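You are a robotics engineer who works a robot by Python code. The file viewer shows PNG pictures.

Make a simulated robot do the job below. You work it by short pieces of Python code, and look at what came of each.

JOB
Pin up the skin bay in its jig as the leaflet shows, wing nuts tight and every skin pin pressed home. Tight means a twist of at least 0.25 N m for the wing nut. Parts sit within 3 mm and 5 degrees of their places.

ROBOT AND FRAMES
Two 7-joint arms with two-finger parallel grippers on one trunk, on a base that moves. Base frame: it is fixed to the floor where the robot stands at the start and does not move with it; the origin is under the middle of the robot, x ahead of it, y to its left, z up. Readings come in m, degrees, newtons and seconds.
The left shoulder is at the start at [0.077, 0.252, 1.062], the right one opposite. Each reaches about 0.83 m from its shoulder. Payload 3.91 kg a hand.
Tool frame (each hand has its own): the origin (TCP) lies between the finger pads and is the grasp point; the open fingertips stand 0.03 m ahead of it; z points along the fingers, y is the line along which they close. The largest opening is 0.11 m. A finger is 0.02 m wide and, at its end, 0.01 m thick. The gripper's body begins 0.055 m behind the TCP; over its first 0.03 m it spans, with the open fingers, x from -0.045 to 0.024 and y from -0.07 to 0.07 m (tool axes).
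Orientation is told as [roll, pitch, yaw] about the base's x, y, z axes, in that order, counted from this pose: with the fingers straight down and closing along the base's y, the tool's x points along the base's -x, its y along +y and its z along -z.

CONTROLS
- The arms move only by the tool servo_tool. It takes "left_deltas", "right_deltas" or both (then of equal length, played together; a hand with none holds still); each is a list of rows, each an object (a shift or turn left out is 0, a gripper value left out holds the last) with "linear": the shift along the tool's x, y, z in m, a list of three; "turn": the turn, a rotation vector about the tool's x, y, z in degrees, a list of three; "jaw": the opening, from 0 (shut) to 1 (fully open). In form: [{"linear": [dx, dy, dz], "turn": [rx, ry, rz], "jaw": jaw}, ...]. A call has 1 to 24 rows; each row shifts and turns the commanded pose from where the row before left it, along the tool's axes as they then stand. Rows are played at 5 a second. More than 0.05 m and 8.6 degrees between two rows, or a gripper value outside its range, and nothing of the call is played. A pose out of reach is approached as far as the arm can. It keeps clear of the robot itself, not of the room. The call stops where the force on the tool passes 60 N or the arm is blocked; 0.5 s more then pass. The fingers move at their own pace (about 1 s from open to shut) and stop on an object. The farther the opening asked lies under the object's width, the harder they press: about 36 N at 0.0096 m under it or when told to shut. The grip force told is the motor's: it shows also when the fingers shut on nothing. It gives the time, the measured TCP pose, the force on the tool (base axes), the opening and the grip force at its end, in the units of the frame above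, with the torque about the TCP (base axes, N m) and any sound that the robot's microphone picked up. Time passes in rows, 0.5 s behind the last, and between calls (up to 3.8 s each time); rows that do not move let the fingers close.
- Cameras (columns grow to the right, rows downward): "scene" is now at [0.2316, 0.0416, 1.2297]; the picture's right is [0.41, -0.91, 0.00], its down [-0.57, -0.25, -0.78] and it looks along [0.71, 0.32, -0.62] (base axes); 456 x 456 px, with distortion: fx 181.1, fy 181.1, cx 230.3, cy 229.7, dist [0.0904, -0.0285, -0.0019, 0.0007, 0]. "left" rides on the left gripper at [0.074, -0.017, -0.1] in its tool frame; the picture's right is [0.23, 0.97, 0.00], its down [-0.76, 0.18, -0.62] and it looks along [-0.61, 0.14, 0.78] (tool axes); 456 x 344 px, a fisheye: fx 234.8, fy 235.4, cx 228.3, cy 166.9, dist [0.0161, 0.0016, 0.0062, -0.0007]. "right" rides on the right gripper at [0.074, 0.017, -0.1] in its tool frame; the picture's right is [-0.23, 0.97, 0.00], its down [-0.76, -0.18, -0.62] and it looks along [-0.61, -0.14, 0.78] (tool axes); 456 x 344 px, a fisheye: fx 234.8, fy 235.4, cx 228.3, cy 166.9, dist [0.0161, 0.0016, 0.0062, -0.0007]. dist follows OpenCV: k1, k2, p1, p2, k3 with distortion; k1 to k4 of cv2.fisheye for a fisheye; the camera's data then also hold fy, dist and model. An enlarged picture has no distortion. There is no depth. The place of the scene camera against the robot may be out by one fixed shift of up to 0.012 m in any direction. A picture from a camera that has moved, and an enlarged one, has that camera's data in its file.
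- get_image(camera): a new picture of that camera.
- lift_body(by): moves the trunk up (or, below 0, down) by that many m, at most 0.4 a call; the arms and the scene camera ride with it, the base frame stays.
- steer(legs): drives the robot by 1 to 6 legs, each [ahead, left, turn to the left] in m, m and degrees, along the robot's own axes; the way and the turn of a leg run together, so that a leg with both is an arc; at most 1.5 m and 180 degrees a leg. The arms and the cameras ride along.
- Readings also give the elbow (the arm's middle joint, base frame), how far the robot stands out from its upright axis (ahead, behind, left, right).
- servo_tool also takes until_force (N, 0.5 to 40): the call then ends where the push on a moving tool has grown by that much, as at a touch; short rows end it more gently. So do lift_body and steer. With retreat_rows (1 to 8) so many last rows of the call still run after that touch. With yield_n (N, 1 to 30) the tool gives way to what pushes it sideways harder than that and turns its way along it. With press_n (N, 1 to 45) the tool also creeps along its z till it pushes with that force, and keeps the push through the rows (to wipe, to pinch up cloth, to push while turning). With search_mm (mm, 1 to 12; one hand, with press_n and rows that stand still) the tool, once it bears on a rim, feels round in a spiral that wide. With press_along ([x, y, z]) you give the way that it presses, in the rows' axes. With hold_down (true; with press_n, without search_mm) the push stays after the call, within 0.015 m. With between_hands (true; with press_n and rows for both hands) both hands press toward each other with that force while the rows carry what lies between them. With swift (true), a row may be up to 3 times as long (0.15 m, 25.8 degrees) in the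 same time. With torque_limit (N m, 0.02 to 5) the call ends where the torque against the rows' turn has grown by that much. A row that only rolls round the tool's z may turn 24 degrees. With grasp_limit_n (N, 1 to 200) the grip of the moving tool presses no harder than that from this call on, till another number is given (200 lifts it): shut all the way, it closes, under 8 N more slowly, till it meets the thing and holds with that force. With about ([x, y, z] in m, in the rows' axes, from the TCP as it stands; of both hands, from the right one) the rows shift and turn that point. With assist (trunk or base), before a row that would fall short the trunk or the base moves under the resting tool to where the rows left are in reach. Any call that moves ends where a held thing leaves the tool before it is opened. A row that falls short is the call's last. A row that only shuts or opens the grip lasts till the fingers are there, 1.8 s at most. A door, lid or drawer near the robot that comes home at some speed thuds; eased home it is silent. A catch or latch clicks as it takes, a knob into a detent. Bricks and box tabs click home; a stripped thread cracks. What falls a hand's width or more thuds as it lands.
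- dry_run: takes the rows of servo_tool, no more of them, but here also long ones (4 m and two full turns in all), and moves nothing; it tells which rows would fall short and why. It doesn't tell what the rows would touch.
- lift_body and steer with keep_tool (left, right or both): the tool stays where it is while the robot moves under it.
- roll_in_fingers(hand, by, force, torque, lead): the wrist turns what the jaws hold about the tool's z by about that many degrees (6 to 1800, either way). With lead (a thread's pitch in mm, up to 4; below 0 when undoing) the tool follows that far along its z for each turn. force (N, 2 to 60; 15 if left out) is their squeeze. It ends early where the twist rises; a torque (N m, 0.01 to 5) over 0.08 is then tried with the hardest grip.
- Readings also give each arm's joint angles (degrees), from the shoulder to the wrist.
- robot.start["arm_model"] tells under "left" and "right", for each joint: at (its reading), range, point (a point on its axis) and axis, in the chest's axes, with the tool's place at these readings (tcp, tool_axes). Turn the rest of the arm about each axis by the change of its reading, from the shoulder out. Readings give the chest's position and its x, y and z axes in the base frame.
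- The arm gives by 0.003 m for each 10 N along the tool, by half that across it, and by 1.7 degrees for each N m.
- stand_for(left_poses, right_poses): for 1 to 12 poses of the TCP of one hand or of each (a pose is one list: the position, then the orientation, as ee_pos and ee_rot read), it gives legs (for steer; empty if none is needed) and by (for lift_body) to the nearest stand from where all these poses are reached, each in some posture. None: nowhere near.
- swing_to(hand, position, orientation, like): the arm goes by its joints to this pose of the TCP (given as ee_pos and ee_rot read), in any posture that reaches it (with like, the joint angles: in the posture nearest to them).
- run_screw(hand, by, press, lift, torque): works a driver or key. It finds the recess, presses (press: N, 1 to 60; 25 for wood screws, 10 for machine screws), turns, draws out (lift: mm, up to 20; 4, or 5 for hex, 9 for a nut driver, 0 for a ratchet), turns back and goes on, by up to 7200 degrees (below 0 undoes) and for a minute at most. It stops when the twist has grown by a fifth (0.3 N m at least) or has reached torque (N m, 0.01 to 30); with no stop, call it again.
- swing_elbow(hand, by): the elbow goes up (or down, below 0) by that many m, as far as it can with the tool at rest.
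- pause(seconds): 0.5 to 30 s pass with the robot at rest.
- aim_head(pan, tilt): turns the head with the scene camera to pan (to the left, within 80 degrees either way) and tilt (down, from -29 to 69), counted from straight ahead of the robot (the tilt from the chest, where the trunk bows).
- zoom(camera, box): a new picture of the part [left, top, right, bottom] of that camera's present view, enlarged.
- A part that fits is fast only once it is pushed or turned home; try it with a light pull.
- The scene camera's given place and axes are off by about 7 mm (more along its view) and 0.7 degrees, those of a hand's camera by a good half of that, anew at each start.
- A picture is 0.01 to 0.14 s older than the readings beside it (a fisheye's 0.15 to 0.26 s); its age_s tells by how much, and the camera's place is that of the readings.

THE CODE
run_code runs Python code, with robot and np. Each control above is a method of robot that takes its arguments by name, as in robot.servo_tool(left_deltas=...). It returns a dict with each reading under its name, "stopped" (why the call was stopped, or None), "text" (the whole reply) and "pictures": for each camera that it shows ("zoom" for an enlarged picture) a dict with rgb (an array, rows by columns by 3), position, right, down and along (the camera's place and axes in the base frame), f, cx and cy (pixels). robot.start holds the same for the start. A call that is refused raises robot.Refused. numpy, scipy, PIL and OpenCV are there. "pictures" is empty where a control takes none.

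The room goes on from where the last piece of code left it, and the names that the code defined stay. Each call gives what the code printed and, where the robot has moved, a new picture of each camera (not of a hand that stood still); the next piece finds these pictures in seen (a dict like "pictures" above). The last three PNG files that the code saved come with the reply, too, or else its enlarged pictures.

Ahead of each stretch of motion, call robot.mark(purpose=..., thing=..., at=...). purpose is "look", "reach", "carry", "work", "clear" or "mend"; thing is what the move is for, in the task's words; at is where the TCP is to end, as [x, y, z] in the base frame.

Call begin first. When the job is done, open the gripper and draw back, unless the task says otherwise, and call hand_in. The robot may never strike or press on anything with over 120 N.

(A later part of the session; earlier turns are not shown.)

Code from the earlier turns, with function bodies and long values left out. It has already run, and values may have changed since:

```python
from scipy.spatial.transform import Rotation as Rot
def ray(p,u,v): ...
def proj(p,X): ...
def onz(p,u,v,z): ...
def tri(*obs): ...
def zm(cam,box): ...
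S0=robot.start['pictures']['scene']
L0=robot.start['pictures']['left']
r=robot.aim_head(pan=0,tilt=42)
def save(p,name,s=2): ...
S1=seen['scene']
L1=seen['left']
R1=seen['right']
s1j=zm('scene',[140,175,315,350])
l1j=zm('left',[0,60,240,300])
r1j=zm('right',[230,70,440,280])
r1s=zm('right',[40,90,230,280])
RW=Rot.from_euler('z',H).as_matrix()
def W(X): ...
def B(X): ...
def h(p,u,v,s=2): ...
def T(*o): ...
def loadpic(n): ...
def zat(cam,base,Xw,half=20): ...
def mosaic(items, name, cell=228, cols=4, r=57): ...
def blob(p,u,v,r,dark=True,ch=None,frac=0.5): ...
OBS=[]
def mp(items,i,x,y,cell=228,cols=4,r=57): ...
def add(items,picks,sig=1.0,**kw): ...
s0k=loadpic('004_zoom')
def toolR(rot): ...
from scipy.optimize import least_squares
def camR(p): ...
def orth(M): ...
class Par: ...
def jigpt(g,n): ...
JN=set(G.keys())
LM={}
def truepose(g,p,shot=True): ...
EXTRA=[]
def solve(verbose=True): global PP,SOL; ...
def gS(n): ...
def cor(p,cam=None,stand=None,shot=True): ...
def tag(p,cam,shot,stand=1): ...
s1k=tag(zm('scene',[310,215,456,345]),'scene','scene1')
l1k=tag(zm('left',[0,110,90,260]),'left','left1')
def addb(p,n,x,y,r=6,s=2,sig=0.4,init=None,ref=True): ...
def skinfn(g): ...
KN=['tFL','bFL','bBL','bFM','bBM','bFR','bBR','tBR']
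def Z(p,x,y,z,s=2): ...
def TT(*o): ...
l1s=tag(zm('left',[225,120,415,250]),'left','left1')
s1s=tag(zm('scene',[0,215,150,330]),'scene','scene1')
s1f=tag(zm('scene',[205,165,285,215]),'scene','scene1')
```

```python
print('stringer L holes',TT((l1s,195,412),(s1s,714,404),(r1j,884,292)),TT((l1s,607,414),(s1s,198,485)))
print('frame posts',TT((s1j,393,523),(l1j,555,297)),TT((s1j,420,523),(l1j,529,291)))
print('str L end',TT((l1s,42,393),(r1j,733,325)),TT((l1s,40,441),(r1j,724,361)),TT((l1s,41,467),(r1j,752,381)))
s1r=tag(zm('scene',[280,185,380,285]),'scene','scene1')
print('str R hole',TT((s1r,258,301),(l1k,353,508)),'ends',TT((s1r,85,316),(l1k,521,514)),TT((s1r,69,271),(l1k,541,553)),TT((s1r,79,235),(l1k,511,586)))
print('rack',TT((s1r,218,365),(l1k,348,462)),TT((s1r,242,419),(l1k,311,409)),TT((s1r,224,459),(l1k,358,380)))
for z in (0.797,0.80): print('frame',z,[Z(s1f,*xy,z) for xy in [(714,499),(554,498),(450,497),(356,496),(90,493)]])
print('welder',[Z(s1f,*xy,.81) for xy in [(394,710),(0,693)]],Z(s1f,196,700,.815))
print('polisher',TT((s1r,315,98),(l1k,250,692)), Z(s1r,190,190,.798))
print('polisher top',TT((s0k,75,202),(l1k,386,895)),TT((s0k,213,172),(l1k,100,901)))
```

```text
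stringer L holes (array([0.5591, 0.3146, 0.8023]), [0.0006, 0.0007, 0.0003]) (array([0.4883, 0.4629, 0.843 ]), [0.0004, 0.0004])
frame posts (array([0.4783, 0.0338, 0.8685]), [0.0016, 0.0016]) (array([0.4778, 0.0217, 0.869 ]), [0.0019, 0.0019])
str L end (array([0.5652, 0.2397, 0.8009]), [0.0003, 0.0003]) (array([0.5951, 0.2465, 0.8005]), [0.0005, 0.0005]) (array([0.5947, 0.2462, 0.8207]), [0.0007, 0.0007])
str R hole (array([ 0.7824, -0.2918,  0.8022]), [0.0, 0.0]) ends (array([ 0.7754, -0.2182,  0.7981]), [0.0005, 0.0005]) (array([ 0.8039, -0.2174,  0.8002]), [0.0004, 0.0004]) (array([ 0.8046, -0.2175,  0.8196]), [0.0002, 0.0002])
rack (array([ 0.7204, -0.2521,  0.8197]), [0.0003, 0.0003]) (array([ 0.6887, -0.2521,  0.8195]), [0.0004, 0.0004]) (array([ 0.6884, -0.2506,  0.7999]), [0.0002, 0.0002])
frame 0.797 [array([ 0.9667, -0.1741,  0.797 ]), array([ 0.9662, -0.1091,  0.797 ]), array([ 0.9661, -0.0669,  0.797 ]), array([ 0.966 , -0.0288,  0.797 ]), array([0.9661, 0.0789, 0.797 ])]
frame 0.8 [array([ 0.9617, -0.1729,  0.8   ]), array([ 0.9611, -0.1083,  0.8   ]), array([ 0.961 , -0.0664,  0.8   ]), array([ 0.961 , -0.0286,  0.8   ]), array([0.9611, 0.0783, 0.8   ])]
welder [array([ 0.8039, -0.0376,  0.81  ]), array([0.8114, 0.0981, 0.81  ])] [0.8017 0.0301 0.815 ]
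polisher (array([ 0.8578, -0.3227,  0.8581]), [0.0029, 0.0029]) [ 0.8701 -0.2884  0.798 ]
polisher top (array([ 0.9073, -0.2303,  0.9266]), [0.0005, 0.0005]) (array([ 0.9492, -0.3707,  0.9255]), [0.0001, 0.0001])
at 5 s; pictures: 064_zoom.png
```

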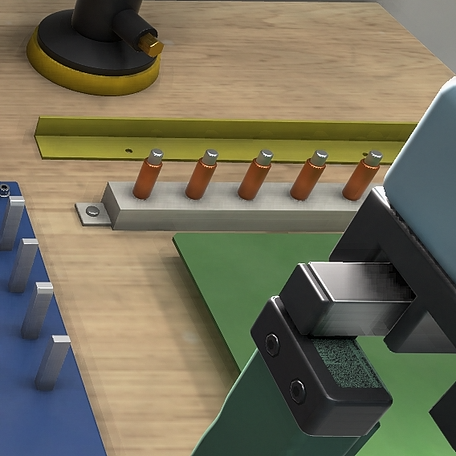

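```python
AM=robot.start['arm_model']
def fk(hand,q,full=False):
    m=AM[hand]; Tm=np.eye(4); pts=[]; axs=[]
    for i in range(7):
        a=np.array(m['axis'][i]);a=a/np.linalg.norm(a);p=np.array(m['point'][i])
        pts.append(Tm[:3,:3]@p+Tm[:3,3]); axs.append(Tm[:3,:3]@a)
        Ri=Rot.from_rotvec(a*np.radians(q[i]-m['at'][i])).as_matrix(); Ti=np.eye(4);Ti[:3,:3]=Ri;Ti[:3,3]=p-Ri@p; Tm=Tm@Ti
    pos=Tm[:3,:3]@np.array(m['tcp'])+Tm[:3,3]; Rt=Tm[:3,:3]@orth(np.array(m['tool_axes']).T)
    return (pos,Rt,np.array(pts),np.array(axs)) if full else (pos,Rt)
ST=r
def chest(s=None):
    s=s or ST; return W(s['chest position']),RW.T@orth(np.array(s['chest axes']).T)
def pose(hand,s=None):
    s=s or ST; return W(s[hand+'_ee_pos']),RW.T@toolR(s[hand+'_ee_rot'])
def ik(hand,p,Rt,q0,ch=None,wq=0.02):
    cp,cR=ch or chest(); pc=cR.T@(np.array(p)-cp); Rc=cR.T@Rt; rg=np.array(AM[hand]['range'],float)
    q=np.clip(np.array(q0,float),rg[:,0]+.1,rg[:,1]-.1); q00=q.copy()
    def f(q):
        a,b=fk(hand,q); return np.r_[(a-pc)*1000,Rot.from_matrix(b@Rc.T).as_rotvec()*300,(q-q00)*wq]
    s=least_squares(f,q,bounds=(rg[:,0],rg[:,1])); a,b,pts,_=fk(hand,s.x,True)
    return s.x,np.linalg.norm(s.fun[:6]),cp+cR@pts[3]
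for hd in ('left','right'):
    cp,cR=chest(); a,b=fk(hd,ST[hd+'_joint angles']); print(cp+cR@a,pose(hd)[0],np.degrees(Rot.from_matrix(cR@b@pose(hd)[1].T).magnitude()))
def frame(z,y):
    z=np.array(z,float);z/=np.linalg.norm(z);y=np.array(y,float);y-=z*(y@z);y/=np.linalg.norm(y);return np.array([np.cross(y,z),y,z]).T
def down(yaw): return Rot.from_euler('z',yaw,degrees=True).as_matrix()@np.diag([-1.,1,-1])
def P6(p,Rt):
    return list(map(float,B(p)))+list(map(float,Rot.from_matrix(RW@Rt@np.diag([-1.,1,-1])).as_euler('xyz',degrees=True)))
for nm,p,Rt in [('frame',[.961,-.047,.865],down(90)),('frame-',[.961,-.047,.865],down(-90)),('strR',[.804,-.39,.835],down(90)),('nut',[.704,-.57,.86],down(0)),('pinBM',[.682,.008,.89],down(0))]:
    o=robot.stand_for(right_poses=[P6(p,Rt)]); print(nm,o if not isinstance(o,dict) else {k:v for k,v in o.items() if k!='pictures'})
```

```text
[0.3877 0.1889 1.0095] [0.3888 0.1876 1.0087] 0.1696474737975215
[ 0.3256 -0.1652  1.0594] [ 0.3263 -0.1638  1.0593] 0.15436952116304312
frame {'stopped': None, 'text': 'legs: [[0.3, 0.0, 0.0], [0.0, 0.0, 30.0]]\nby: 0.0', 'legs': [[0.3, 0.0, 0.0], [0.0, 0.0, 30.0]], 'by': 0.0}
frame- {'stopped': None, 'text': 'legs: [[0.3, 0.0, 0.0], [0.0, 0.0, 30.0]]\nby: 0.0', 'legs': [[0.3, 0.0, 0.0], [0.0, 0.0, 30.0]], 'by': 0.0}
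strR {'stopped': None, 'text': 'legs: [[0.225, -0.075, 0.0]]\nby: 0.0', 'legs': [[0.225, -0.075, 0.0]], 'by': 0.0}
nut {'stopped': None, 'text': 'legs: [[0.15, -0.15, 0.0]]\nby: 0.0', 'legs': [[0.15, -0.15, 0.0]], 'by': 0.0}
pinBM {'stopped': None, 'text': 'legs: [[0.15, 0.075, 0.0]]\nby: 0.0', 'legs': [[0.15, 0.075, 0.0]], 'by': 0.0}
at 5 s; pictures: scene
```

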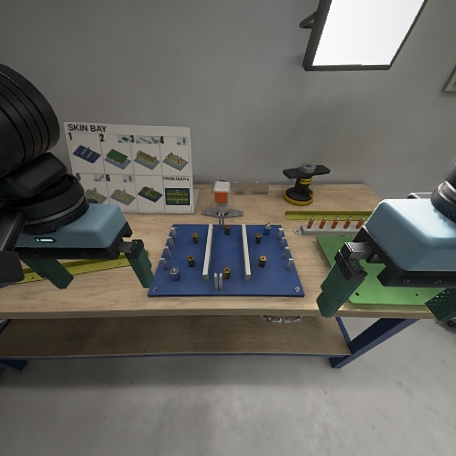

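```python
def interp(p0,R0,p1,R1,t):
    rv=Rot.from_matrix(R1@R0.T).as_rotvec(); return p0+(np.array(p1)-p0)*t,Rot.from_rotvec(rv*t).as_matrix()@R0
def track(hand,wps,q0=None,n=8,ch=None,show=True,start=None):
    q=np.array(q0 if q0 is not None else ST[hand+'_joint angles'],float); p0,R0=start or pose(hand)
    for p1,R1 in wps:
        worst=0
        for t in np.linspace(0,1,n+1)[1:]:
            p,Rt=interp(p0,R0,p1,R1,t); q,e,el=ik(hand,p,Rt,q,ch); worst=max(worst,e)
        if show: print(np.round(p1,3),np.round(q),'err %.1f worst %.1f'%(e,worst),'elbow',np.round(el,2))
        p0,R0=np.array(p1,float),R1
    return q
RA=frame([1,0,0],[0,0,1]);RB=frame([1,0,0],[0,0,-1])
for nm,Rg in (('A',RA),('B',RB)):
    print(nm); track('right',[([.37,-.467,.83],Rg),([.43,-.467,.825],Rg),([.43,-.467,.89],Rg),([.477,-.02,.89],Rg),([.477,-.02,.844],Rg),([.40,-.02,.844],Rg)])
def rows_from(p0,R0,poses,jaws=None):
    rows=[]
    for i,(p,Rt) in enumerate(poses):
        d={'linear':[float(x) for x in R0.T@(np.array(p)-p0)],'turn':[float(x) for x in np.degrees(Rot.from_matrix(R0.T@Rt).as_rotvec())]}
        if jaws is not None and jaws[i] is not None: d['jaw']=float(jaws[i])
        rows.append(d); p0,R0=np.array(p,float),Rt
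    return rows
for nm,Rg in (('A',RA),('B',RB)):
    o=robot.dry_run(right_deltas=rows_from(*pose('right'),[([.37,-.467,.83],Rg),([.43,-.467,.825],Rg),([.43,-.467,.89],Rg),([.477,-.02,.89],Rg),([.477,-.02,.844],Rg),([.40,-.02,.844],Rg)]))
    print(nm,o['text'])
```

```text
A
[ 0.37  -0.467  0.83 ] [ 159.  147. -147.  129. -157.   -4.  -68.] err 8.5 worst 53.2 elbow [-0.13 -0.45  0.88]
[ 0.43  -0.467  0.825] [ 170.  147. -147.  125.  -96.    8. -129.] err 33.7 worst 33.7 elbow [-0.09 -0.45  0.85]
[ 0.43  -0.467  0.89 ] [ 170.  140. -147.  131. -164.   10.  -55.] err 3.5 worst 29.8 elbow [-0.07 -0.48  0.87]
[ 0.477 -0.02   0.89 ] [ 143.  -14. -141.  123. -154.  113.   66.] err 0.0 worst 152.0 elbow [ 0.38 -0.15  1.15]
[ 0.477 -0.02   0.844] [ 136.  -17. -146.  118. -156.  114.   68.] err 0.0 worst 0.0 elbow [ 0.39 -0.14  1.11]
[ 0.4   -0.02   0.844] [ 141.  -23. -143.  127. -146.  115.   77.] err 36.7 worst 36.7 elbow [ 0.37 -0.11  1.13]
B
[ 0.37  -0.467  0.83 ] [  89.  118.  -75.  143. -164.   29. -172.] err 201.3 worst 201.3 elbow [-0.03 -0.56  1.14]
[ 0.43  -0.467  0.825] [  74.  107.  -61.  134. -164.   31. -172.] err 193.2 worst 200.3 elbow [ 0.04 -0.58  1.13]
[ 0.43  -0.467  0.89 ] [  82.  113.  -62.  139. -164.   31. -172.] err 158.6 worst 189.0 elbow [ 0.01 -0.57  1.14]
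[ 0.477 -0.02   0.89 ] [ -50.  147.   74.  139. -164.   95. -164.] err 148.3 worst 154.4 elbow [ 0.37 -0.41  1.09]
[ 0.477 -0.02   0.844] [ -53.  147.   72.  137. -164.   93. -163.] err 170.2 worst 170.2 elbow [ 0.37 -0.41  1.08]
[ 0.4   -0.02   0.844] [ -55.  147.   73.  144. -164.   99. -162.] err 184.3 worst 184.3 elbow [ 0.37 -0.41  1.07]
A right hand would fall short: row 1, 2, 3, 4, 5, 6 (row 1: joint 4 at its end (1 is at the shoulder); short by 0.317 m and 99.0 degrees; another posture of the arm reaches the last pose; with assist the robot looks for a place from which the rows are in reach)
B right hand would fall short: row 1, 2, 3, 4, 5, 6 (row 1: the arm would meet the robot's body; short by 0.335 m and 105.0 degrees; another posture of the arm reaches the last pose; with assist the robot looks for a place from which the rows are in reach)
at 5 s; pictures: scene
```

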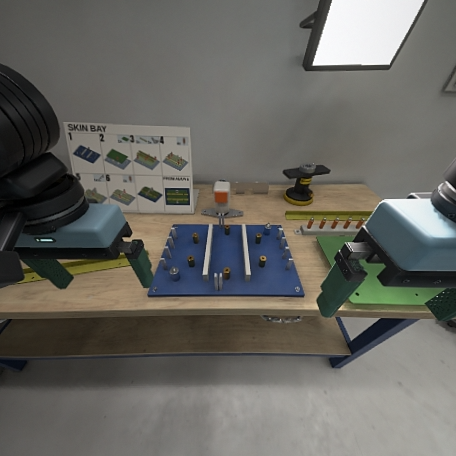

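```python
rng=np.random.default_rng(0)
def sols(hand,p,Rt,n=40,ch=None):
    rg=np.array(AM[hand]['range'],float); out=[]
    for i in range(n):
        q0=rng.uniform(rg[:,0],rg[:,1]); q,e,el=ik(hand,p,Rt,q0,ch,wq=0.001)
        if e<0.5: out.append((q,el,np.min(np.minimum(q-rg[:,0],rg[:,1]-q))))
    out.sort(key=lambda o:-o[2]); return out
for nm,Rg in (('A',RA),('B',RB)):
    print(nm)
    for q,el,m in sols('right',[.39,-.467,.825],Rg,40)[:14]: print(np.round(q),np.round(el,2),round(m))
```

```text
A
[-14.  32.  29. 126.   7.   2. 125.] [-0.11 -0.44  0.86] 18
[  89.   99. -117.  126.  102.   61.   58.] [ 0.05 -0.58  1.07] 18
[ 60.  98. -90. 126. 104.  66.  59.] [ 0.07 -0.59  1.08] 18
[ 36.  99. -68. 126. 105.  69.  60.] [ 0.08 -0.59  1.09] 18
[  99.  100. -125.  126.  -78.  -59. -123.] [ 0.04 -0.58  1.06] 18
[   8.    2.   45.  126.  -96.   39. -149.] [-0.04 -0.29  0.75] 18
[  -6.   20.   34.  126.  -87.   16. -148.] [-0.1  -0.38  0.8 ] 18
[  76.   98. -104.  126.  -77.  -63. -122.] [ 0.06 -0.59  1.07] 18
[-12.  29.  30. 126. 116.  -4.  14.] [-0.11 -0.43  0.84] 18
[  43.   98.  -74.  126.  -75.  -68. -121.] [ 0.08 -0.59  1.08] 18
[  33.   99.  -66.  126.  -75.  -70. -120.] [ 0.09 -0.59  1.09] 18
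[ -18.   38.   27.  126. -104.   -7. -121.] [-0.1  -0.47  0.88] 18
[-14.  31.  29. 126. 145.  -2. -13.] [-0.11 -0.44  0.85] 18
[ 25. -11.  59. 126.  77. -62.  26.] [ 0.05 -0.21  0.73] 12
B
[-14.  32.  29. 126.   2.   2. -49.] [-0.11 -0.44  0.85] 18
[-14.  32.  29. 126.  -8.   2. -40.] [-0.11 -0.44  0.85] 18
[-15.  33.  29. 126.  36.   2. -84.] [-0.11 -0.45  0.86] 18
[-15.  33.  29. 126.  39.   2. -87.] [-0.11 -0.45  0.86] 18
[-14.  32.  29. 126. -17.   2. -31.] [-0.11 -0.44  0.85] 18
[  78.   98. -106.  126.  103.   63. -122.] [ 0.06 -0.59  1.07] 18
[-13.  30.  30. 126. -58.   3.   9.] [-0.11 -0.43  0.84] 18
[  17.  100.  -52.  126.  106.   73. -119.] [ 0.1  -0.58  1.09] 18
[  -4.  105.  -36.  126.  109.   80. -117.] [ 0.14 -0.58  1.11] 18
[ 102.  100. -127.  126.  -78.  -58.   57.] [ 0.03 -0.58  1.06] 18
[  89.   99. -116.  126.  -78.  -61.   58.] [ 0.05 -0.58  1.07] 18
[  89.   99. -116.  126.  -78.  -61.   58.] [ 0.05 -0.58  1.07] 18
[  5.   6.  42. 126. -94.  35.  32.] [-0.05 -0.3   0.76] 18
[  84.   99. -112.  126.  -77.  -62.   58.] [ 0.05 -0.59  1.07] 18
at 5 s; pictures: none, as the robot has not moved
```

```python
for nm,Rg,q0 in (('B',RB,[5,6,42,126,-94,35,32]),('B',RB,[-6,20,34,126,-87,16,32]),('B',RB,[-20,45,25,126,-100,-15,50]),('B',RB,[-25,70,10,126,-90,-40,50]),('B',RB,[102,100,-127,126,-78,-58,57]),('A',RA,[-25,70,10,126,-90,-40,-130]),('A',RA,[99,100,-125,126,-78,-59,-123])):
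    print(nm,q0); q,e,el=ik('right',[.38,-.467,.825],Rg,q0); print('  start',np.round(q),round(e,1),np.round(el,2))
    track('right',[([.43,-.467,.825],Rg),([.45,-.467,.89],Rg),([.477,-.25,.89],Rg),([.477,-.02,.89],Rg),([.477,-.02,.844],Rg),([.43,-.02,.844],Rg)],q0=q,start=(np.array([.38,-.467,.825]),Rg))
    qa=np.array(ST['right_joint angles']);cp,cR=chest()
    print('  swing',[np.round(cp+cR@fk('right',qa+(q-qa)*t)[0],2).tolist() for t in np.linspace(0,1,7)[1:-1]])
```

```text
B [5, 6, 42, 126, -94, 35, 32]
  start [  4.   5.  43. 127. -92.  35.  30.] 0.0 [-0.06 -0.3   0.76]
[ 0.43  -0.467  0.825] [  12.    8.   39.  123. -102.   34.   37.] err 0.0 worst 0.0 elbow [-0.02 -0.32  0.75]
[ 0.45  -0.467  0.89 ] [  19.   11.   40.  129. -117.   42.   56.] err 0.0 worst 0.0 elbow [ 0.02 -0.33  0.74]
[ 0.477 -0.25   0.89 ] [  20.  -22.   10.  141. -157.   41.   53.] err 0.0 worst 0.0 elbow [ 0.04 -0.13  0.75]
[ 0.477 -0.02   0.89 ] [   8.  -23.  -21.  124. -164.    7.   45.] err 81.0 worst 81.0 elbow [-0.02 -0.11  0.78]
[ 0.477 -0.02   0.844] [   8.  -23.  -20.  118. -164.    2.   45.] err 63.7 worst 78.7 elbow [-0.02 -0.11  0.78]
[ 0.43  -0.02   0.844] [  8. -16. -38. 123. -78. -29. -44.] err 0.0 worst 62.7 elbow [-0.03 -0.14  0.76]
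  swing [[0.33, -0.1, 1.05], [0.35, -0.07, 1.07], [0.4, -0.1, 1.08], [0.46, -0.18, 1.03], [0.47, -0.32, 0.93]]
B [-6, 20, 34, 126, -87, 16, 32]
  start [ -7.  18.  36. 127. -84.  18.  29.] 0.0 [-0.1  -0.37  0.8 ]
[ 0.43  -0.467  0.825] [   2.   21.   31.  123. -101.   17.   45.] err 0.0 worst 0.0 elbow [-0.06 -0.39  0.79]
[ 0.45  -0.467  0.89 ] [  12.   19.   36.  129. -120.   32.   65.] err 0.0 worst 0.0 elbow [-0.01 -0.38  0.76]
[ 0.477 -0.25   0.89 ] [  19.  -16.    7.  141. -163.   39.   62.] err 0.0 worst 0.0 elbow [ 0.03 -0.16  0.74]
[ 0.477 -0.02   0.89 ] [   8.  -23.  -21.  124. -164.    7.   45.] err 81.0 worst 81.0 elbow [-0.02 -0.11  0.78]
[ 0.477 -0.02   0.844] [   8.  -23.  -20.  118. -164.    2.   45.] err 63.7 worst 78.7 elbow [-0.02 -0.11  0.78]
[ 0.43  -0.02   0.844] [  8. -16. -38. 123. -78. -29. -44.] err 0.0 worst 62.7 elbow [-0.03 -0.14  0.76]
  swing [[0.32, -0.1, 1.04], [0.35, -0.07, 1.05], [0.4, -0.1, 1.05], [0.46, -0.18, 1.0], [0.46, -0.32, 0.91]]
B [-20, 45, 25, 126, -100, -15, 50]
  start [-25.  43.  27. 127. -98. -15.  56.] 0.0 [-0.1  -0.49  0.91]
[ 0.43  -0.467  0.825] [-13.  48.  21. 123. -78. -15.  38.] err 0.0 worst 0.0 elbow [-0.06 -0.51  0.89]
[ 0.45  -0.467  0.89 ] [-23.  62.  31. 129. -54. -24.  27.] err 0.0 worst 0.0 elbow [-0.03 -0.55  0.96]
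[ 0.477 -0.25   0.89 ] [ 32.  48. -31. 141. -38. -57. -19.] err 0.0 worst 0.0 elbow [ 0.1  -0.49  0.83]
[ 0.477 -0.02   0.89 ] [ 46.   7. -57. 123. -58. -71. -36.] err 0.0 worst 0.0 elbow [ 0.17 -0.26  0.74]
[ 0.477 -0.02   0.844] [ 43.   9. -59. 118. -63. -67. -28.] err 0.0 worst 0.0 elbow [ 0.16 -0.28  0.74]
[ 0.43  -0.02   0.844] [ 38.  10. -63. 123. -68. -70. -28.] err 0.0 worst 0.0 elbow [ 0.12 -0.28  0.73]
  swing [[0.34, -0.1, 1.03], [0.38, -0.08, 1.02], [0.44, -0.12, 0.98], [0.48, -0.22, 0.91], [0.45, -0.35, 0.85]]
B [-25, 70, 10, 126, -90, -40, 50]
  start [-38.  60.  27. 127. -88. -35.  54.] 0.0 [-0.06 -0.55  0.98]
[ 0.43  -0.467  0.825] [-27.  68.  19. 123. -78. -37.  48.] err 0.0 worst 0.0 elbow [-0.01 -0.56  0.98]
[ 0.45  -0.467  0.89 ] [-33.  68.  36. 129. -60. -31.  36.] err 0.0 worst 0.0 elbow [-0.01 -0.57  1.  ]
[ 0.477 -0.25   0.89 ] [-53. 126.  40. 141. -34. -95.  30.] err 0.0 worst 0.0 elbow [ 0.29 -0.51  1.06]
[ 0.477 -0.02   0.89 ] [-66. 147.  66. 135. -21. -97.  15.] err 90.5 worst 90.5 elbow [ 0.36 -0.41  1.01]
[ 0.477 -0.02   0.844] [-66. 147.  60. 133. -24. -95.  20.] err 103.3 worst 103.3 elbow [ 0.36 -0.41  1.01]
[ 0.43  -0.02   0.844] [ -66.  147.   57.  139.  -26. -101.   20.] err 112.8 worst 112.8 elbow [ 0.36 -0.41  1.  ]
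  swing [[0.34, -0.1, 1.02], [0.39, -0.1, 1.0], [0.45, -0.15, 0.96], [0.47, -0.26, 0.89], [0.44, -0.37, 0.83]]
B [102, 100, -127, 126, -78, -58, 57]
  start [ 101.  102. -128.  127.  -80.  -59.   57.] 0.0 [ 0.03 -0.58  1.06]
[ 0.43  -0.467  0.825] [ 104.   95. -125.  123.  -73.  -56.   56.] err 0.0 worst 0.0 elbow [ 0.06 -0.59  1.05]
[ 0.45  -0.467  0.89 ] [ 109.  102. -116.  129.  -63.  -44.   48.] err 0.0 worst 0.0 elbow [ 0.03 -0.58  1.06]
[ 0.477 -0.25   0.89 ] [ 105.   63. -114.  141.  -38.  -86.   17.] err 0.0 worst 0.0 elbow [ 0.24 -0.54  1.  ]
[ 0.477 -0.02   0.89 ] [  98.   16. -104.  123.  -29. -111.    3.] err 0.0 worst 0.0 elbow [ 0.37 -0.32  0.92]
[ 0.477 -0.02   0.844] [  94.   15. -108.  118.  -33. -109.    8.] err 0.0 worst 0.0 elbow [ 0.36 -0.31  0.9 ]
[ 0.43  -0.02   0.844] [  90.   14. -109.  123.  -39. -115.    3.] err 0.0 worst 0.0 elbow [ 0.35 -0.31  0.88]
  swing [[0.35, -0.13, 1.0], [0.39, -0.11, 0.96], [0.44, -0.15, 0.92], [0.48, -0.23, 0.87], [0.46, -0.35, 0.84]]
A [-25, 70, 10, 126, -90, -40, -130]
  start [ -38.   60.   27.  127.  -88.  -35. -126.] 0.0 [-0.06 -0.55  0.98]
[ 0.43  -0.467  0.825] [ -27.   68.   19.  123.  -78.  -37. -132.] err 0.0 worst 0.0 elbow [-0.01 -0.56  0.98]
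[ 0.45  -0.467  0.89 ] [ -33.   68.   36.  129.  -60.  -31. -144.] err 0.0 worst 0.0 elbow [-0.01 -0.57  1.  ]
[ 0.477 -0.25   0.89 ] [ -53.  126.   40.  141.  -34.  -95. -150.] err 0.0 worst 0.0 elbow [ 0.29 -0.51  1.06]
[ 0.477 -0.02   0.89 ] [ -66.  147.   66.  135.  -21.  -97. -165.] err 90.5 worst 90.5 elbow [ 0.36 -0.41  1.01]
[ 0.477 -0.02   0.844] [ -66.  147.   60.  133.  -24.  -95. -160.] err 103.4 worst 103.4 elbow [ 0.36 -0.41  1.01]
[ 0.43  -0.02   0.844] [ -66.  147.   57.  139.  -26. -101. -160.] err 112.9 worst 112.9 elbow [ 0.36 -0.41  1.  ]
  swing [[0.34, -0.1, 1.02], [0.39, -0.1, 1.0], [0.45, -0.15, 0.96], [0.47, -0.26, 0.89], [0.44, -0.37, 0.83]]
A [99, 100, -125, 126, -78, -59, -123]
  start [  98.  101. -126.  127.  -80.  -60. -122.] 0.0 [ 0.03 -0.58  1.06]
[ 0.43  -0.467  0.825] [ 101.   95. -122.  123.  -73.  -57. -124.] err 0.0 worst 0.0 elbow [ 0.06 -0.59  1.05]
[ 0.45  -0.467  0.89 ] [ 106.  102. -113.  129.  -63.  -45. -131.] err 0.0 worst 0.0 elbow [ 0.03 -0.58  1.06]
[ 0.477 -0.25   0.89 ] [ 103.   63. -112.  141.  -39.  -85. -164.] err 0.0 worst 0.0 elbow [ 0.24 -0.54  0.99]
[ 0.477 -0.02   0.89 ] [ 103.   15. -108.  123.  -25. -113. -172.] err 0.0 worst 0.0 elbow [ 0.38 -0.31  0.94]
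[ 0.477 -0.02   0.844] [  99.   14. -112.  118.  -29. -111. -168.] err 0.0 worst 0.0 elbow [ 0.37 -0.31  0.92]
[ 0.43  -0.02   0.844] [  94.   14. -112.  123.  -36. -115. -172.] err 9.8 worst 9.8 elbow [ 0.36 -0.31  0.89]
  swing [[0.35, -0.12, 1.0], [0.39, -0.11, 0.96], [0.44, -0.14, 0.92], [0.48, -0.23, 0.87], [0.46, -0.34, 0.84]]
at 5 s; pictures: none, as the robot has not moved
```

```python
def mkpath(p0,R0,wps,v=0.04,w=8.0,blend=0.04,ease=(1.5,1.5),nmin=1):
    P=[np.array(p0,float)]+[np.array(x[0],float) for x in wps]; Rs=[R0]+[x[1] for x in wps]
    vs=[(x[2] if len(x)>2 and x[2] else v) for x in wps]
    dp=[];dR=[];dv=[];seg=[]
    n=len(wps); L=[np.linalg.norm(P[i+1]-P[i]) for i in range(n)]
    cut=[[0,0] for _ in range(n)]
    for i in range(n-1):
        b=min(blend,0.45*L[i],0.45*L[i+1]) if (len(wps[i])<4) else min(wps[i][3],0.45*L[i],0.45*L[i+1])
        cut[i][1]=b/max(L[i],1e-9); cut[i+1][0]=b/max(L[i+1],1e-9)
    for i in range(n):
        for t in np.linspace(0,1,101)[(0 if i==0 else 1):]:
            p,Rt=interp(P[i],Rs[i],P[i+1],Rs[i+1],t)
            if t<cut[i][0]:
                a=P[i]+(P[i-1]-P[i])*cut[i-1][1]; c=P[i]+(P[i+1]-P[i])*cut[i][0]; s=0.5+0.5*t/cut[i][0]; p=(1-s)**2*a+2*s*(1-s)*P[i]+s*s*c
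            elif 1-t<cut[i][1]:
                a=P[i+1]+(P[i]-P[i+1])*cut[i][1]; c=P[i+1]+(P[i+2]-P[i+1])*cut[i+1][0]; s=0.5-0.5*(1-t)/cut[i][1]; p=(1-s)**2*a+2*s*(1-s)*P[i+1]+s*s*c
            dp.append(p);dR.append(Rt);dv.append(vs[i]);seg.append(i+t)
    dp=np.array(dp); RR=Rot.from_matrix(np.array(dR)); ang=np.degrees((RR[:-1].inv()*RR[1:]).magnitude())
    c=np.maximum(np.linalg.norm(np.diff(dp,axis=0),axis=1)/np.array(dv[1:]),ang/w)+1e-9; s=np.r_[0,np.cumsum(c)]; S=s[-1]
    e0,e1=ease; N=max(nmin,int(np.ceil(S+(e0+e1)/2-1e-6)))
    tt=np.linspace(0,N,N*40+1); vel=np.minimum(1,np.minimum((tt+1e-6)/max(e0,1e-6),(N-tt+1e-6)/max(e1,1e-6))); cum=np.r_[0,np.cumsum((vel[1:]+vel[:-1])/2)]; cum*=S/cum[-1]
    from scipy.spatial.transform import Slerp
    ss=np.clip(cum[40::40],0,S); sl=Slerp(s,RR)
    poses=[(np.array([np.interp(x,s,dp[:,k]) for k in range(3)]),sl(x).as_matrix()) for x in ss]
    return poses,np.interp(ss,s,seg)
SHOT=[10]
def upd(o):
    global ST,PIC
    ST=o; SHOT[0]+=1
    return o
def show(hand,o=None):
    o=o or ST; p,Rt=pose(hand,o)
    e=Rot.from_matrix(Rt@np.diag([-1.,1,-1])).as_euler('xyz',degrees=True)
    print(hand,'t',o['time_s'],'pos',p,'rot',np.round(e,1),'F',np.round(W(o[hand+'_ft_force']),1),'M',np.round(W(o[hand+'_moment']),2),'gap',o[hand+'_finger_gap'],'grip',o[hand+'_grasp_force'],'q',np.round(o[hand+'_joint angles']),'stopped',o['stopped'])
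    ex=[l for l in o['text'].split('\n') if not any(l.startswith(k) for k in ('time_s','left_','right_','trunk travel','robot x','stands out','chest ','head pan'))]
    if ex: print('   ',ex)
def plan(hand,wps,jaw=None,start=None,**kw):
    p0,R0=start or pose(hand); poses,seg=mkpath(p0,R0,wps,**kw)
    jaws=None
    if jaw is not None:
        if np.isscalar(jaw): jaws=[jaw/0.11]*len(poses)
        else:
            jaws=[None]*len(poses)
            for s0,g in jaw:
                for i in range(len(poses)):
                    if seg[i]>=s0: jaws[i]=min(1,g/0.11)
    return rows_from(p0,R0,poses,jaws)
def dry(hand,rows):
    if len(rows)>24:
        # merge pairs
        p=np.zeros(3);Rt=np.eye(3);ps=[]
        for rw in rows:
            p=p+Rt@rw.get('linear',[0,0,0]);Rt=Rt@Rot.from_rotvec(np.radians(rw.get('turn',[0,0,0]))).as_matrix();ps.append((p,Rt))
        idx=np.unique(np.round(np.linspace(0,len(ps)-1,24)).astype(int)); rows=rows_from(np.zeros(3),np.eye(3),[ps[i] for i in idx])
    return robot.dry_run(**{hand+'_deltas':rows})['text']
def play(hand,rows,**kw):
    n=int(np.ceil(len(rows)/24)); k=int(np.ceil(len(rows)/n))
    for i in range(0,len(rows),k):
        o=upd(robot.servo_tool(**{hand+'_deltas':rows[i:i+k]},**kw))
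        if o['stopped']: break
    show(hand); return o
def go(hand,wps,jaw=None,check=True,call={},**kw):
    rows=plan(hand,wps,jaw,**kw)
    if check:
        t=dry(hand,rows)
        if 'short' in t and 'no row' not in t.lower(): print('DRY:',t); raise RuntimeError('would fall short')
    return play(hand,rows,**call)
def mark(purpose,thing,p): robot.mark(purpose=purpose,thing=thing,at=[round(float(x),4) for x in B(p)])
GP=np.array([[x,y,z] for x in (-.01,.01) for y in (-.067,.067) for z in (.03,)]+[[x,y,z] for x in (-.045,.024) for y in (-.07,.07) for z in (-.055,-.1)]+[[.095,y,z] for y in (-.04,.04) for z in (-.08,-.12)])
def swingcheck(hand,q1,n=11):
    qa=np.array(ST[hand+'_joint angles']);cp,cR=chest()
    for t in np.linspace(0,1,n):
        a,b,pts,_=fk(hand,qa+(q1-qa)*t,True); g=(cp+cR@a)+GP@(cR@b).T; k=g[:,2].argmin()
        print(round(t,1),np.round(cp+cR@a,3),'lowest',np.round(g[k],3),'umax %.3f'%g[:,0].max(),'elbow',np.round(cp+cR@pts[3],2))
RS=Rot.from_euler('z',0.0055).as_matrix()@RB
for like in ([70,70,-100,135,-75,-40,45],[100,100,-125,130,-70,-45,50]):
    q1,e,el=ik('right',[.39,-.47,.90],RS,like);print(np.round(q1),e,el); swingcheck('right',q1)
print(dry('left',plan('left',[(pose('left')[0]+[0.01,0,0],pose('left')[1])])))
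```

```text
[ 78. 110. -96. 135. -73. -53.  58.] 0.004135103525183118 [ 0.0105 -0.5746  1.1207]
0.0 [ 0.326 -0.165  1.059] lowest [ 0.316 -0.098  1.029] umax 0.371 elbow [ 0.35 -0.44  1.11]
0.1 [ 0.331 -0.144  1.027] lowest [ 0.31  -0.2    0.984] umax 0.412 elbow [ 0.33 -0.47  1.08]
0.2 [ 0.345 -0.127  1.002] lowest [ 0.297 -0.161  0.957] umax 0.443 elbow [ 0.3  -0.5   1.06]
0.3 [ 0.367 -0.121  0.983] lowest [ 0.302 -0.124  0.947] umax 0.456 elbow [ 0.27 -0.52  1.04]
0.4 [ 0.394 -0.129  0.964] lowest [ 0.46  -0.117  0.932] umax 0.465 elbow [ 0.23 -0.55  1.03]
0.5 [ 0.423 -0.154  0.946] lowest [ 0.481 -0.158  0.9  ] umax 0.491 elbow [ 0.19 -0.56  1.03]
0.6 [ 0.446 -0.196  0.926] lowest [ 0.491 -0.208  0.868] umax 0.504 elbow [ 0.15 -0.58  1.03]
0.7 [ 0.457 -0.254  0.908] lowest [ 0.409 -0.309  0.84 ] umax 0.503 elbow [ 0.11 -0.58  1.05]
0.8 [ 0.453 -0.324  0.895] lowest [ 0.387 -0.344  0.823] umax 0.488 elbow [ 0.07 -0.59  1.07]
0.9 [ 0.431 -0.398  0.891] lowest [ 0.363 -0.383  0.819] umax 0.465 elbow [ 0.04 -0.58  1.09]
1.0 [ 0.39 -0.47  0.9 ] lowest [ 0.29  -0.426  0.83 ] umax 0.420 elbow [ 0.01 -0.57  1.12]
[ 104.  113. -116.  135.  -73.  -43.   54.] 0.0025976133521649326 [-0.0289 -0.5688  1.0827]
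0.0 [ 0.326 -0.165  1.059] lowest [ 0.316 -0.098  1.029] umax 0.371 elbow [ 0.35 -0.44  1.11]
0.1 [ 0.333 -0.149  1.029] lowest [ 0.313 -0.207  0.988] umax 0.411 elbow [ 0.33 -0.47  1.09]
0.2 [ 0.348 -0.138  1.005] lowest [ 0.302 -0.175  0.96 ] umax 0.442 elbow [ 0.3  -0.5   1.08]
0.3 [ 0.369 -0.135  0.985] lowest [ 0.306 -0.144  0.946] umax 0.457 elbow [ 0.27 -0.53  1.07]
0.4 [ 0.395 -0.145  0.967] lowest [ 0.462 -0.135  0.937] umax 0.464 elbow [ 0.23 -0.55  1.06]
0.5 [ 0.421 -0.169  0.951] lowest [ 0.482 -0.176  0.909] umax 0.491 elbow [ 0.19 -0.57  1.05]
0.6 [ 0.444 -0.208  0.936] lowest [ 0.492 -0.224  0.882] umax 0.505 elbow [ 0.15 -0.58  1.05]
0.7 [ 0.456 -0.262  0.922] lowest [ 0.491 -0.278  0.858] umax 0.505 elbow [ 0.1  -0.59  1.05]
0.8 [ 0.454 -0.328  0.91 ] lowest [ 0.39  -0.357  0.838] umax 0.491 elbow [ 0.06 -0.59  1.06]
0.9 [ 0.432 -0.399  0.902] lowest [ 0.365 -0.39   0.829] umax 0.465 elbow [ 0.01 -0.58  1.07]
1.0 [ 0.39 -0.47  0.9 ] lowest [ 0.29  -0.426  0.83 ] umax 0.420 elbow [-0.03 -0.57  1.08]
every row is in reach
at 5 s; pictures: scene
```

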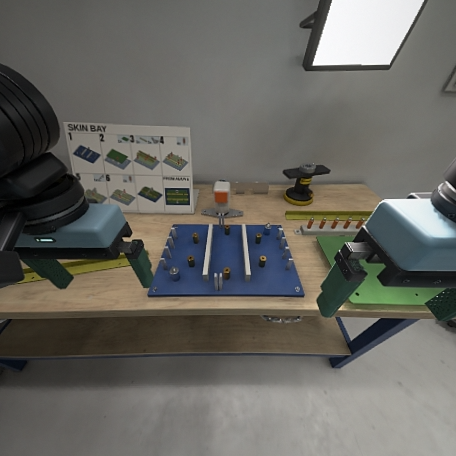

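```python
pe=np.array([.39,-.48,.925])
q1,e,el=ik('right',pe,RS,[95,100,-118,135,-70,-45,50]);print(np.round(q1),e,el); swingcheck('right',q1)
mark('reach','skin',[.385,-.4664,.828])
P_=P6(pe,RS)
o=upd(robot.swing_to(hand='right',position=P_[:3],orientation=P_[3:],like=[float(x) for x in q1])); show('right')
print(np.degrees(Rot.from_matrix(pose('right')[1]@RS.T).as_rotvec()))
seq=[([.385,-.4664,.826],RS),([.43,-.4664,.825],RS),([.45,-.4664,.89],RS),([.477,-.25,.89],RS),([.477,-.02,.89],RS),([.477,-.02,.844],RS),([.43,-.02,.844],RS)]
print(dry('right',plan('right',seq)))
```

```text
[  99.  116. -107.  136.  -72.  -40.   57.] 0.0034632175511700096 [-0.0399 -0.5632  1.1011]
0.0 [ 0.326 -0.165  1.059] lowest [ 0.316 -0.098  1.029] umax 0.371 elbow [ 0.35 -0.44  1.11]
0.1 [ 0.333 -0.151  1.03 ] lowest [ 0.313 -0.209  0.989] umax 0.411 elbow [ 0.33 -0.47  1.09]
0.2 [ 0.347 -0.141  1.007] lowest [ 0.3   -0.178  0.963] umax 0.441 elbow [ 0.3  -0.5   1.07]
0.3 [ 0.368 -0.14   0.989] lowest [ 0.305 -0.148  0.951] umax 0.455 elbow [ 0.26 -0.53  1.06]
0.4 [ 0.393 -0.151  0.974] lowest [ 0.46  -0.142  0.943] umax 0.462 elbow [ 0.22 -0.55  1.05]
0.5 [ 0.419 -0.176  0.959] lowest [ 0.479 -0.184  0.917] umax 0.488 elbow [ 0.18 -0.57  1.05]
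0.6 [ 0.441 -0.217  0.946] lowest [ 0.489 -0.233  0.892] umax 0.502 elbow [ 0.13 -0.58  1.05]
0.7 [ 0.453 -0.272  0.934] lowest [ 0.488 -0.288  0.871] umax 0.501 elbow [ 0.09 -0.59  1.06]
0.8 [ 0.451 -0.337  0.925] lowest [ 0.386 -0.366  0.855] umax 0.487 elbow [ 0.04 -0.58  1.07]
0.9 [ 0.431 -0.409  0.921] lowest [ 0.363 -0.399  0.849] umax 0.464 elbow [ 0.   -0.58  1.08]
1.0 [ 0.39  -0.48   0.925] lowest [ 0.29  -0.436  0.855] umax 0.420 elbow [-0.04 -0.56  1.1 ]
right t 10.0 pos [ 0.3912 -0.4802  0.9248] rot [-90.1   0.1  90.5] F [ 0.  -0.6  0.5] M [-0.02 -0.05 -0.03] gap 0.11 grip 0.1 q [  97.  116. -106.  136.  -73.  -41.   58.] stopped None
[-0.0993 -0.1007  0.185 ]
every row is in reach
at 10 s; pictures: scene, right
```

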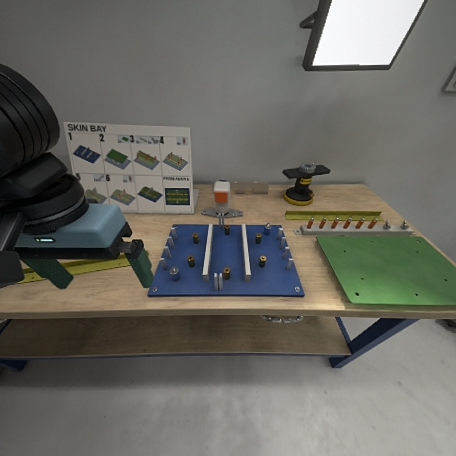

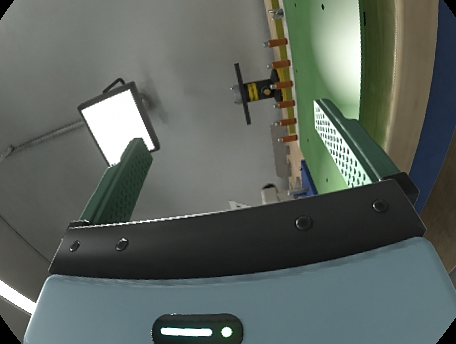

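```python
S2=tag(seen['scene'],'scene','scene2');R2=tag(seen['right'],'right','right2')
print(S2['position'],S1['position'],S2['along'],S1['along'])
s2n=tag(zm('scene',[372,205,417,245]),'scene','scene2');save(s2n,'a.png')
r2n=tag(zm('right',[245,0,315,70]),'right','right2');save(r2n,'b.png')
r2p=tag(zm('right',[225,20,385,200]),'right','right2');save(r2p,'c.png')
```

```text
[0.1858 0.1477 1.2237] [0.1857 0.1477 1.2236] [ 0.5818  0.4622 -0.6692] [ 0.5818  0.4623 -0.6692]
at 10 s; pictures: a.png, b.png, c.png
```

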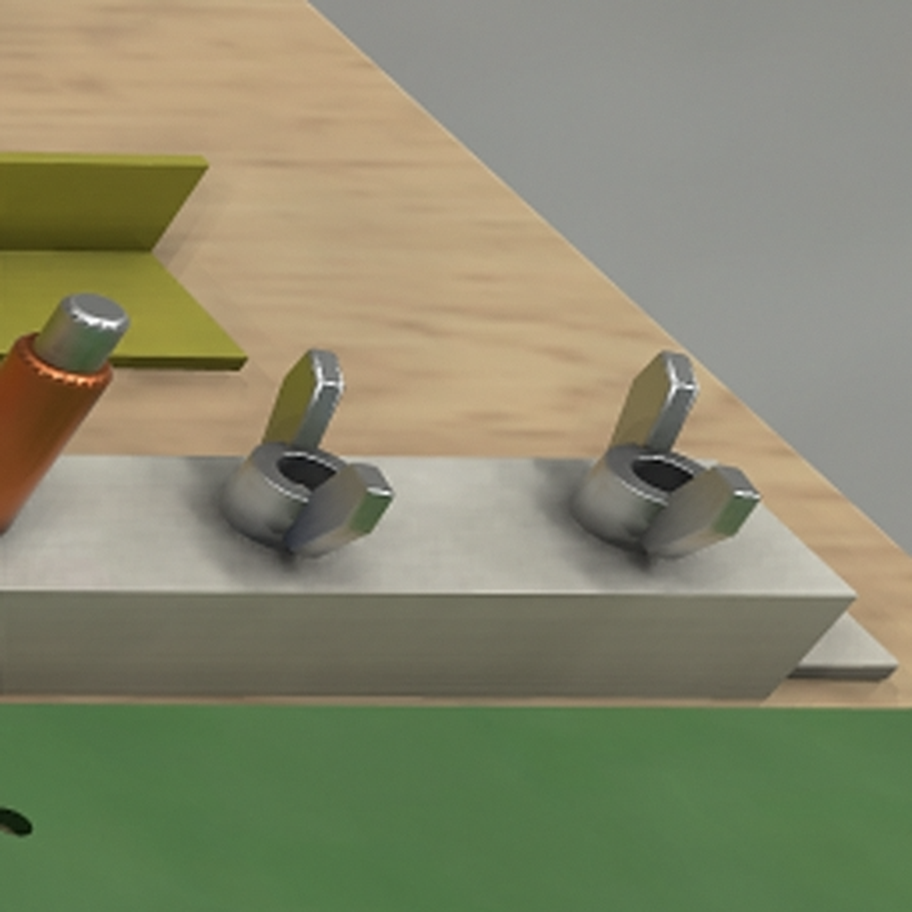

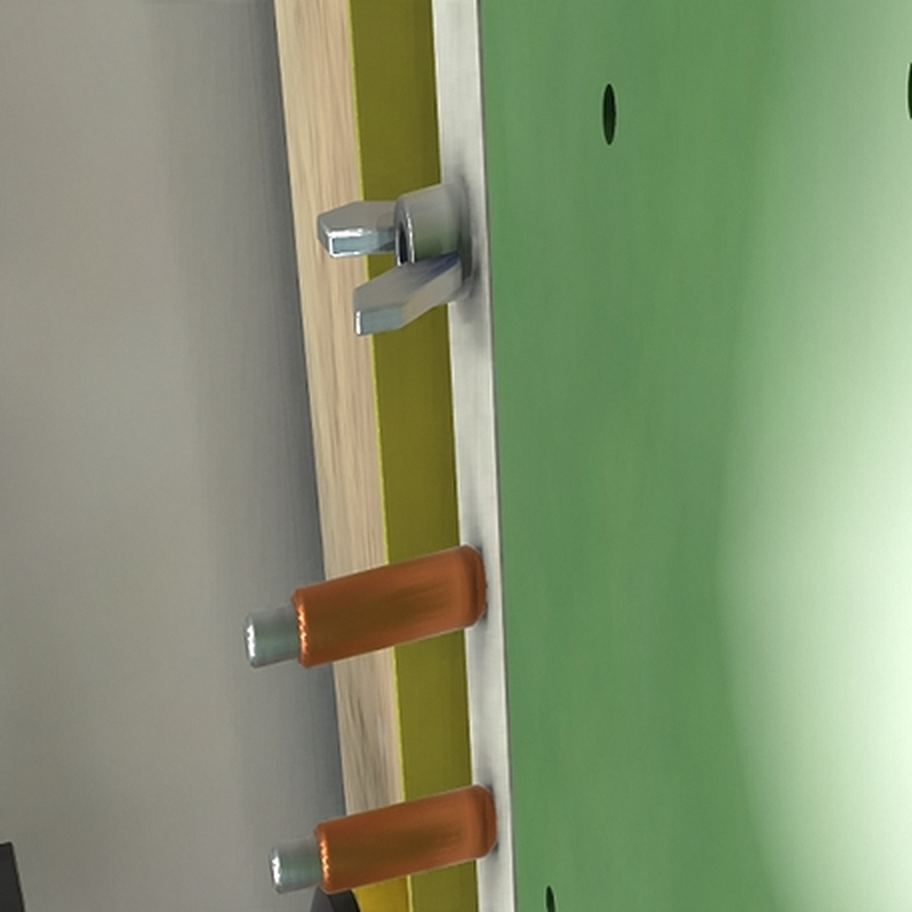

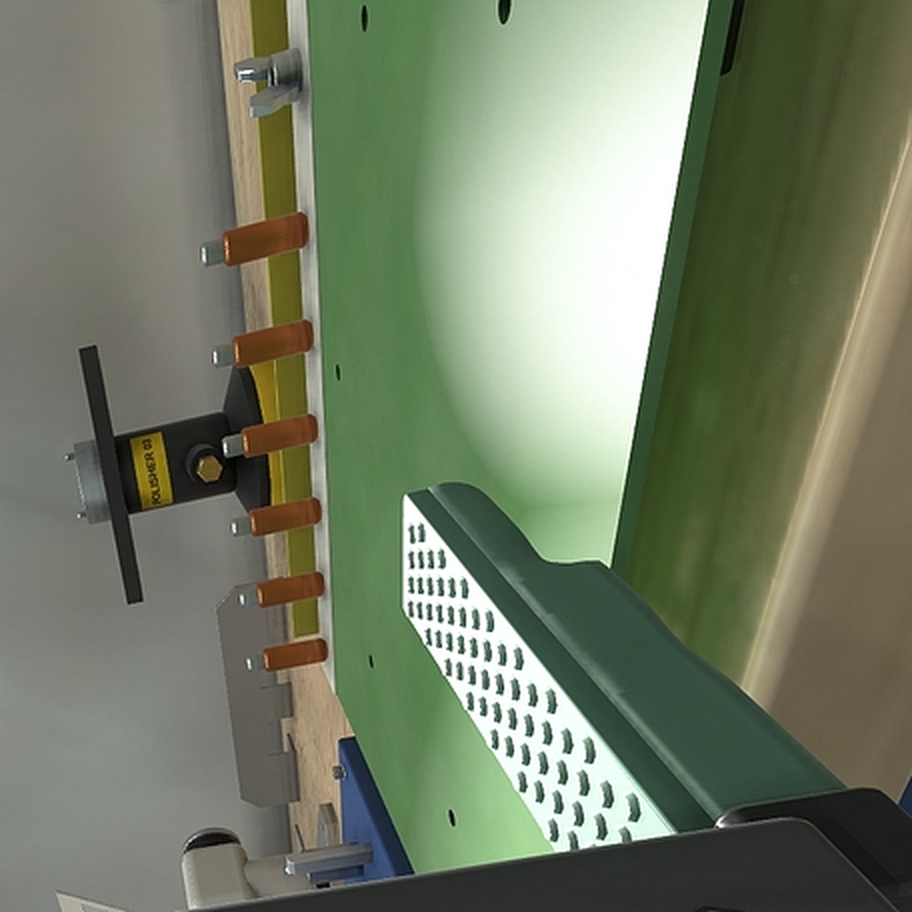

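```python
def LMP(n): return jigpt(gS,n) if n in JN else SOL['lm_'+n]
def look(base,names,half=16,rmm=5,dark=True,auto=True,pos=None):
    items=[]
    for n in names:
        X=pos[n] if pos and n in pos else LMP(n)
        cb=cor(base); u,v=proj(cb,B(X))[0]; Hh,Ww=base['rgb'].shape[:2]
        if not(0<=u<Ww and 0<=v<Hh): print('out',n); continue
        p=tag(zat(base['cam'],cb,X,half),base['cam'],base['shot'],base['stand']); cp_=cor(p)
        u,v=proj(cp_,B(X))[0]; dist=np.linalg.norm(B(X)-cp_['position'])
        cs=(B(X)-cp_['position'])@cp_['along']/dist
        pxmm=p['f']/dist/1000/cs**1.5
        if auto: u,v=blob(p,u,v,rmm*pxmm,dark)
        items.append((p,u,v,n,max(20,rmm*2*pxmm)))
    return items
def take(items,idx=None,sig=1.0):
    for i,it in enumerate(items):
        if idx is None or i in idx: OBS.append((it[0],it[3],it[1],it[2],sig))
S2['shot']='scene1'
for p in (s2n,): p['shot']='scene1'
i1=look(S2,['k'+n for n in KN],rmm=6)
i2=look(R2,['kbFR','kbBR','kbBM','kbBL','kbFL'],rmm=6)
PINS={'p%d'%i:np.array([.704,-.271-.04*i,.861]) for i in range(6)}
i3=look(S2,list(PINS),auto=False,pos=PINS); i4=look(R2,list(PINS),auto=False,pos=PINS)
mosaic(i1+i2,'a.png'); mosaic(i3+i4,'b.png')
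```

```text
at 10 s; pictures: a.png, b.png
```

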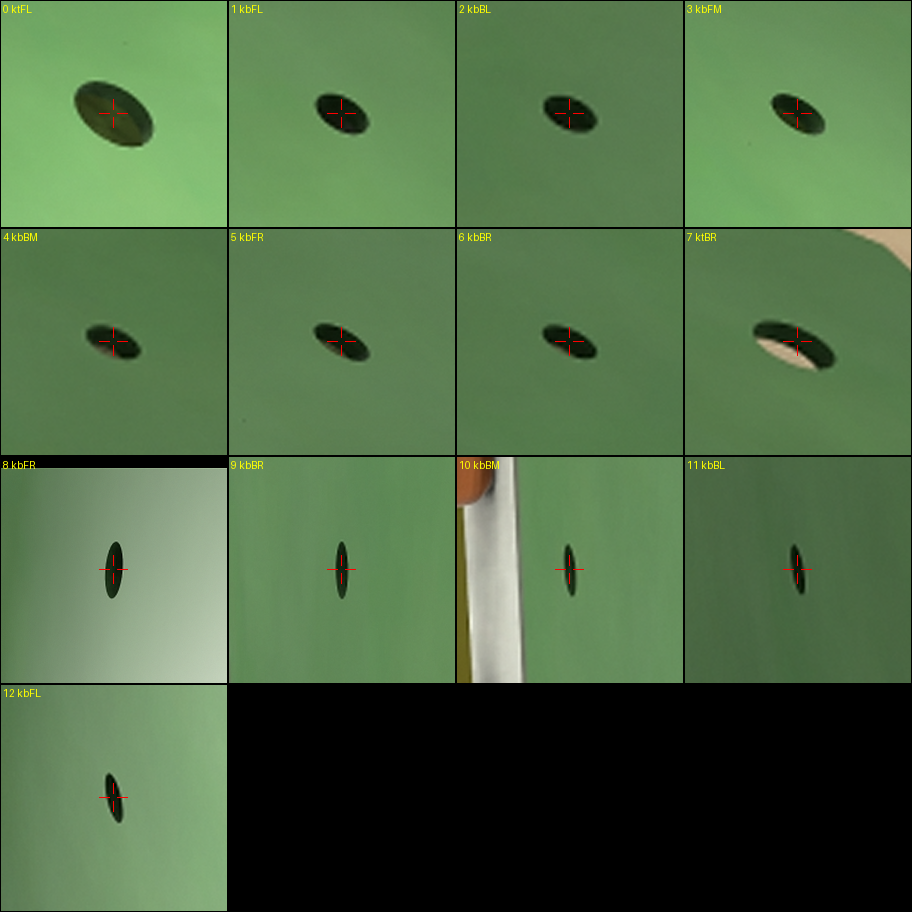

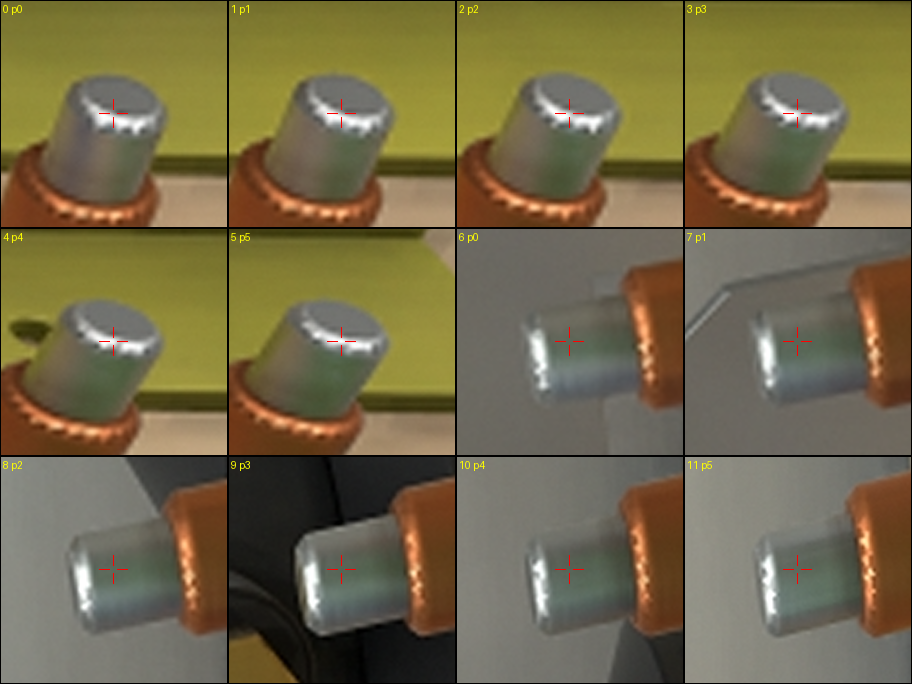

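```python
OBS[:]=[o for o in OBS if not (o[1][0]=='p' and o[1][1:].isdigit())]
LM.update(PINS)
take(i1,range(7)); add(i1+i2,{7:(794,346)}); take(i2)
add(i3+i4,dict(enumerate([(117,96),(347,95),(574,94),(801,93),(116,321),(342,321),(530,360),(758,360),(75,586),(302,586),(532,586),(761,586)])),sig=1.5)
solve()
```

```text
cost 22.07226625679046 84
cam_scene [-0.0026  0.0004 -0.0143  0.0003  0.0073 -0.0106] +- [0.0024 0.003  0.0036 0.0017 0.0016 0.0016]
shift [0.002  0.0011 0.0039] +- [0.0026 0.0024 0.0038]
cam_left [-0.0053 -0.0025 -0.0025  0.0002  0.0022 -0.0006] +- [0.0003 0.0005 0.0009 0.0018 0.0017 0.0016]
cam_right [ 0.0013  0.001   0.0048  0.0013 -0.0029 -0.0016] +- [0.0003 0.0006 0.0009 0.0022 0.0015 0.0013]
stand0 [-0.0004  0.001  -0.0007] +- [0.0009 0.001  0.0015]
stand1 [ 0. -0.  0.] +- [0. 0. 0.]
jig [0.5948 0.0082 0.0052] +- [0.0008 0.0006 0.0016]
lay [0.046  0.0999 0.0859 0.     0.1198 0.1799 0.0879 0.135 ] +- [0.0001 0.0002 0.0002 0.0001 0.0003 0.0003 0.0002 0.0003]
z [0.844  0.8176 0.8566] +- [0.0008 0.0008 0.0008]
fing [0.0096 0.0553 0.0298] +- [0.0002 0.0004 0.0007]
lm_ktFL [ 0.4585 -0.3021  0.8277] +- [0.0008 0.0006 0.0007]
lm_kbFL [ 0.5006 -0.3369  0.8277] +- [0.0008 0.0006 0.0007]
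lm_kbBL [ 0.5925 -0.3364  0.8277] +- [0.0009 0.0007 0.0007]
lm_kbFM [ 0.4613 -0.437   0.8277] +- [0.0009 0.0007 0.0007]
lm_kbBM [ 0.633  -0.4361  0.8278] +- [0.001  0.0008 0.0007]
lm_kbFR [ 0.5017 -0.5368  0.8276] +- [0.001  0.0008 0.0007]
lm_kbBR [ 0.5936 -0.5363  0.8277] +- [0.0011 0.0009 0.0007]
lm_ktBR [ 0.6357 -0.5711  0.8276] +- [0.0011 0.001  0.0007]
lm_p0 [ 0.7033 -0.2707  0.8638] +- [0.0011 0.0008 0.0008]
lm_p1 [ 0.7033 -0.3107  0.8639] +- [0.0011 0.0008 0.0008]
lm_p2 [ 0.7037 -0.3508  0.8637] +- [0.0011 0.0009 0.0008]
lm_p3 [ 0.7039 -0.3907  0.8638] +- [0.0012 0.0009 0.0008]
lm_p4 [ 0.7041 -0.4307  0.8637] +- [0.0012 0.0009 0.0008]
lm_p5 [ 0.7043 -0.4708  0.8636] +- [0.0012 0.0009 0.0008]
[('scene0', 'tFL', 0.82), ('scene0', 'ktBR', 0.84)]
at 10 s; pictures: none, as the robot has not moved
```

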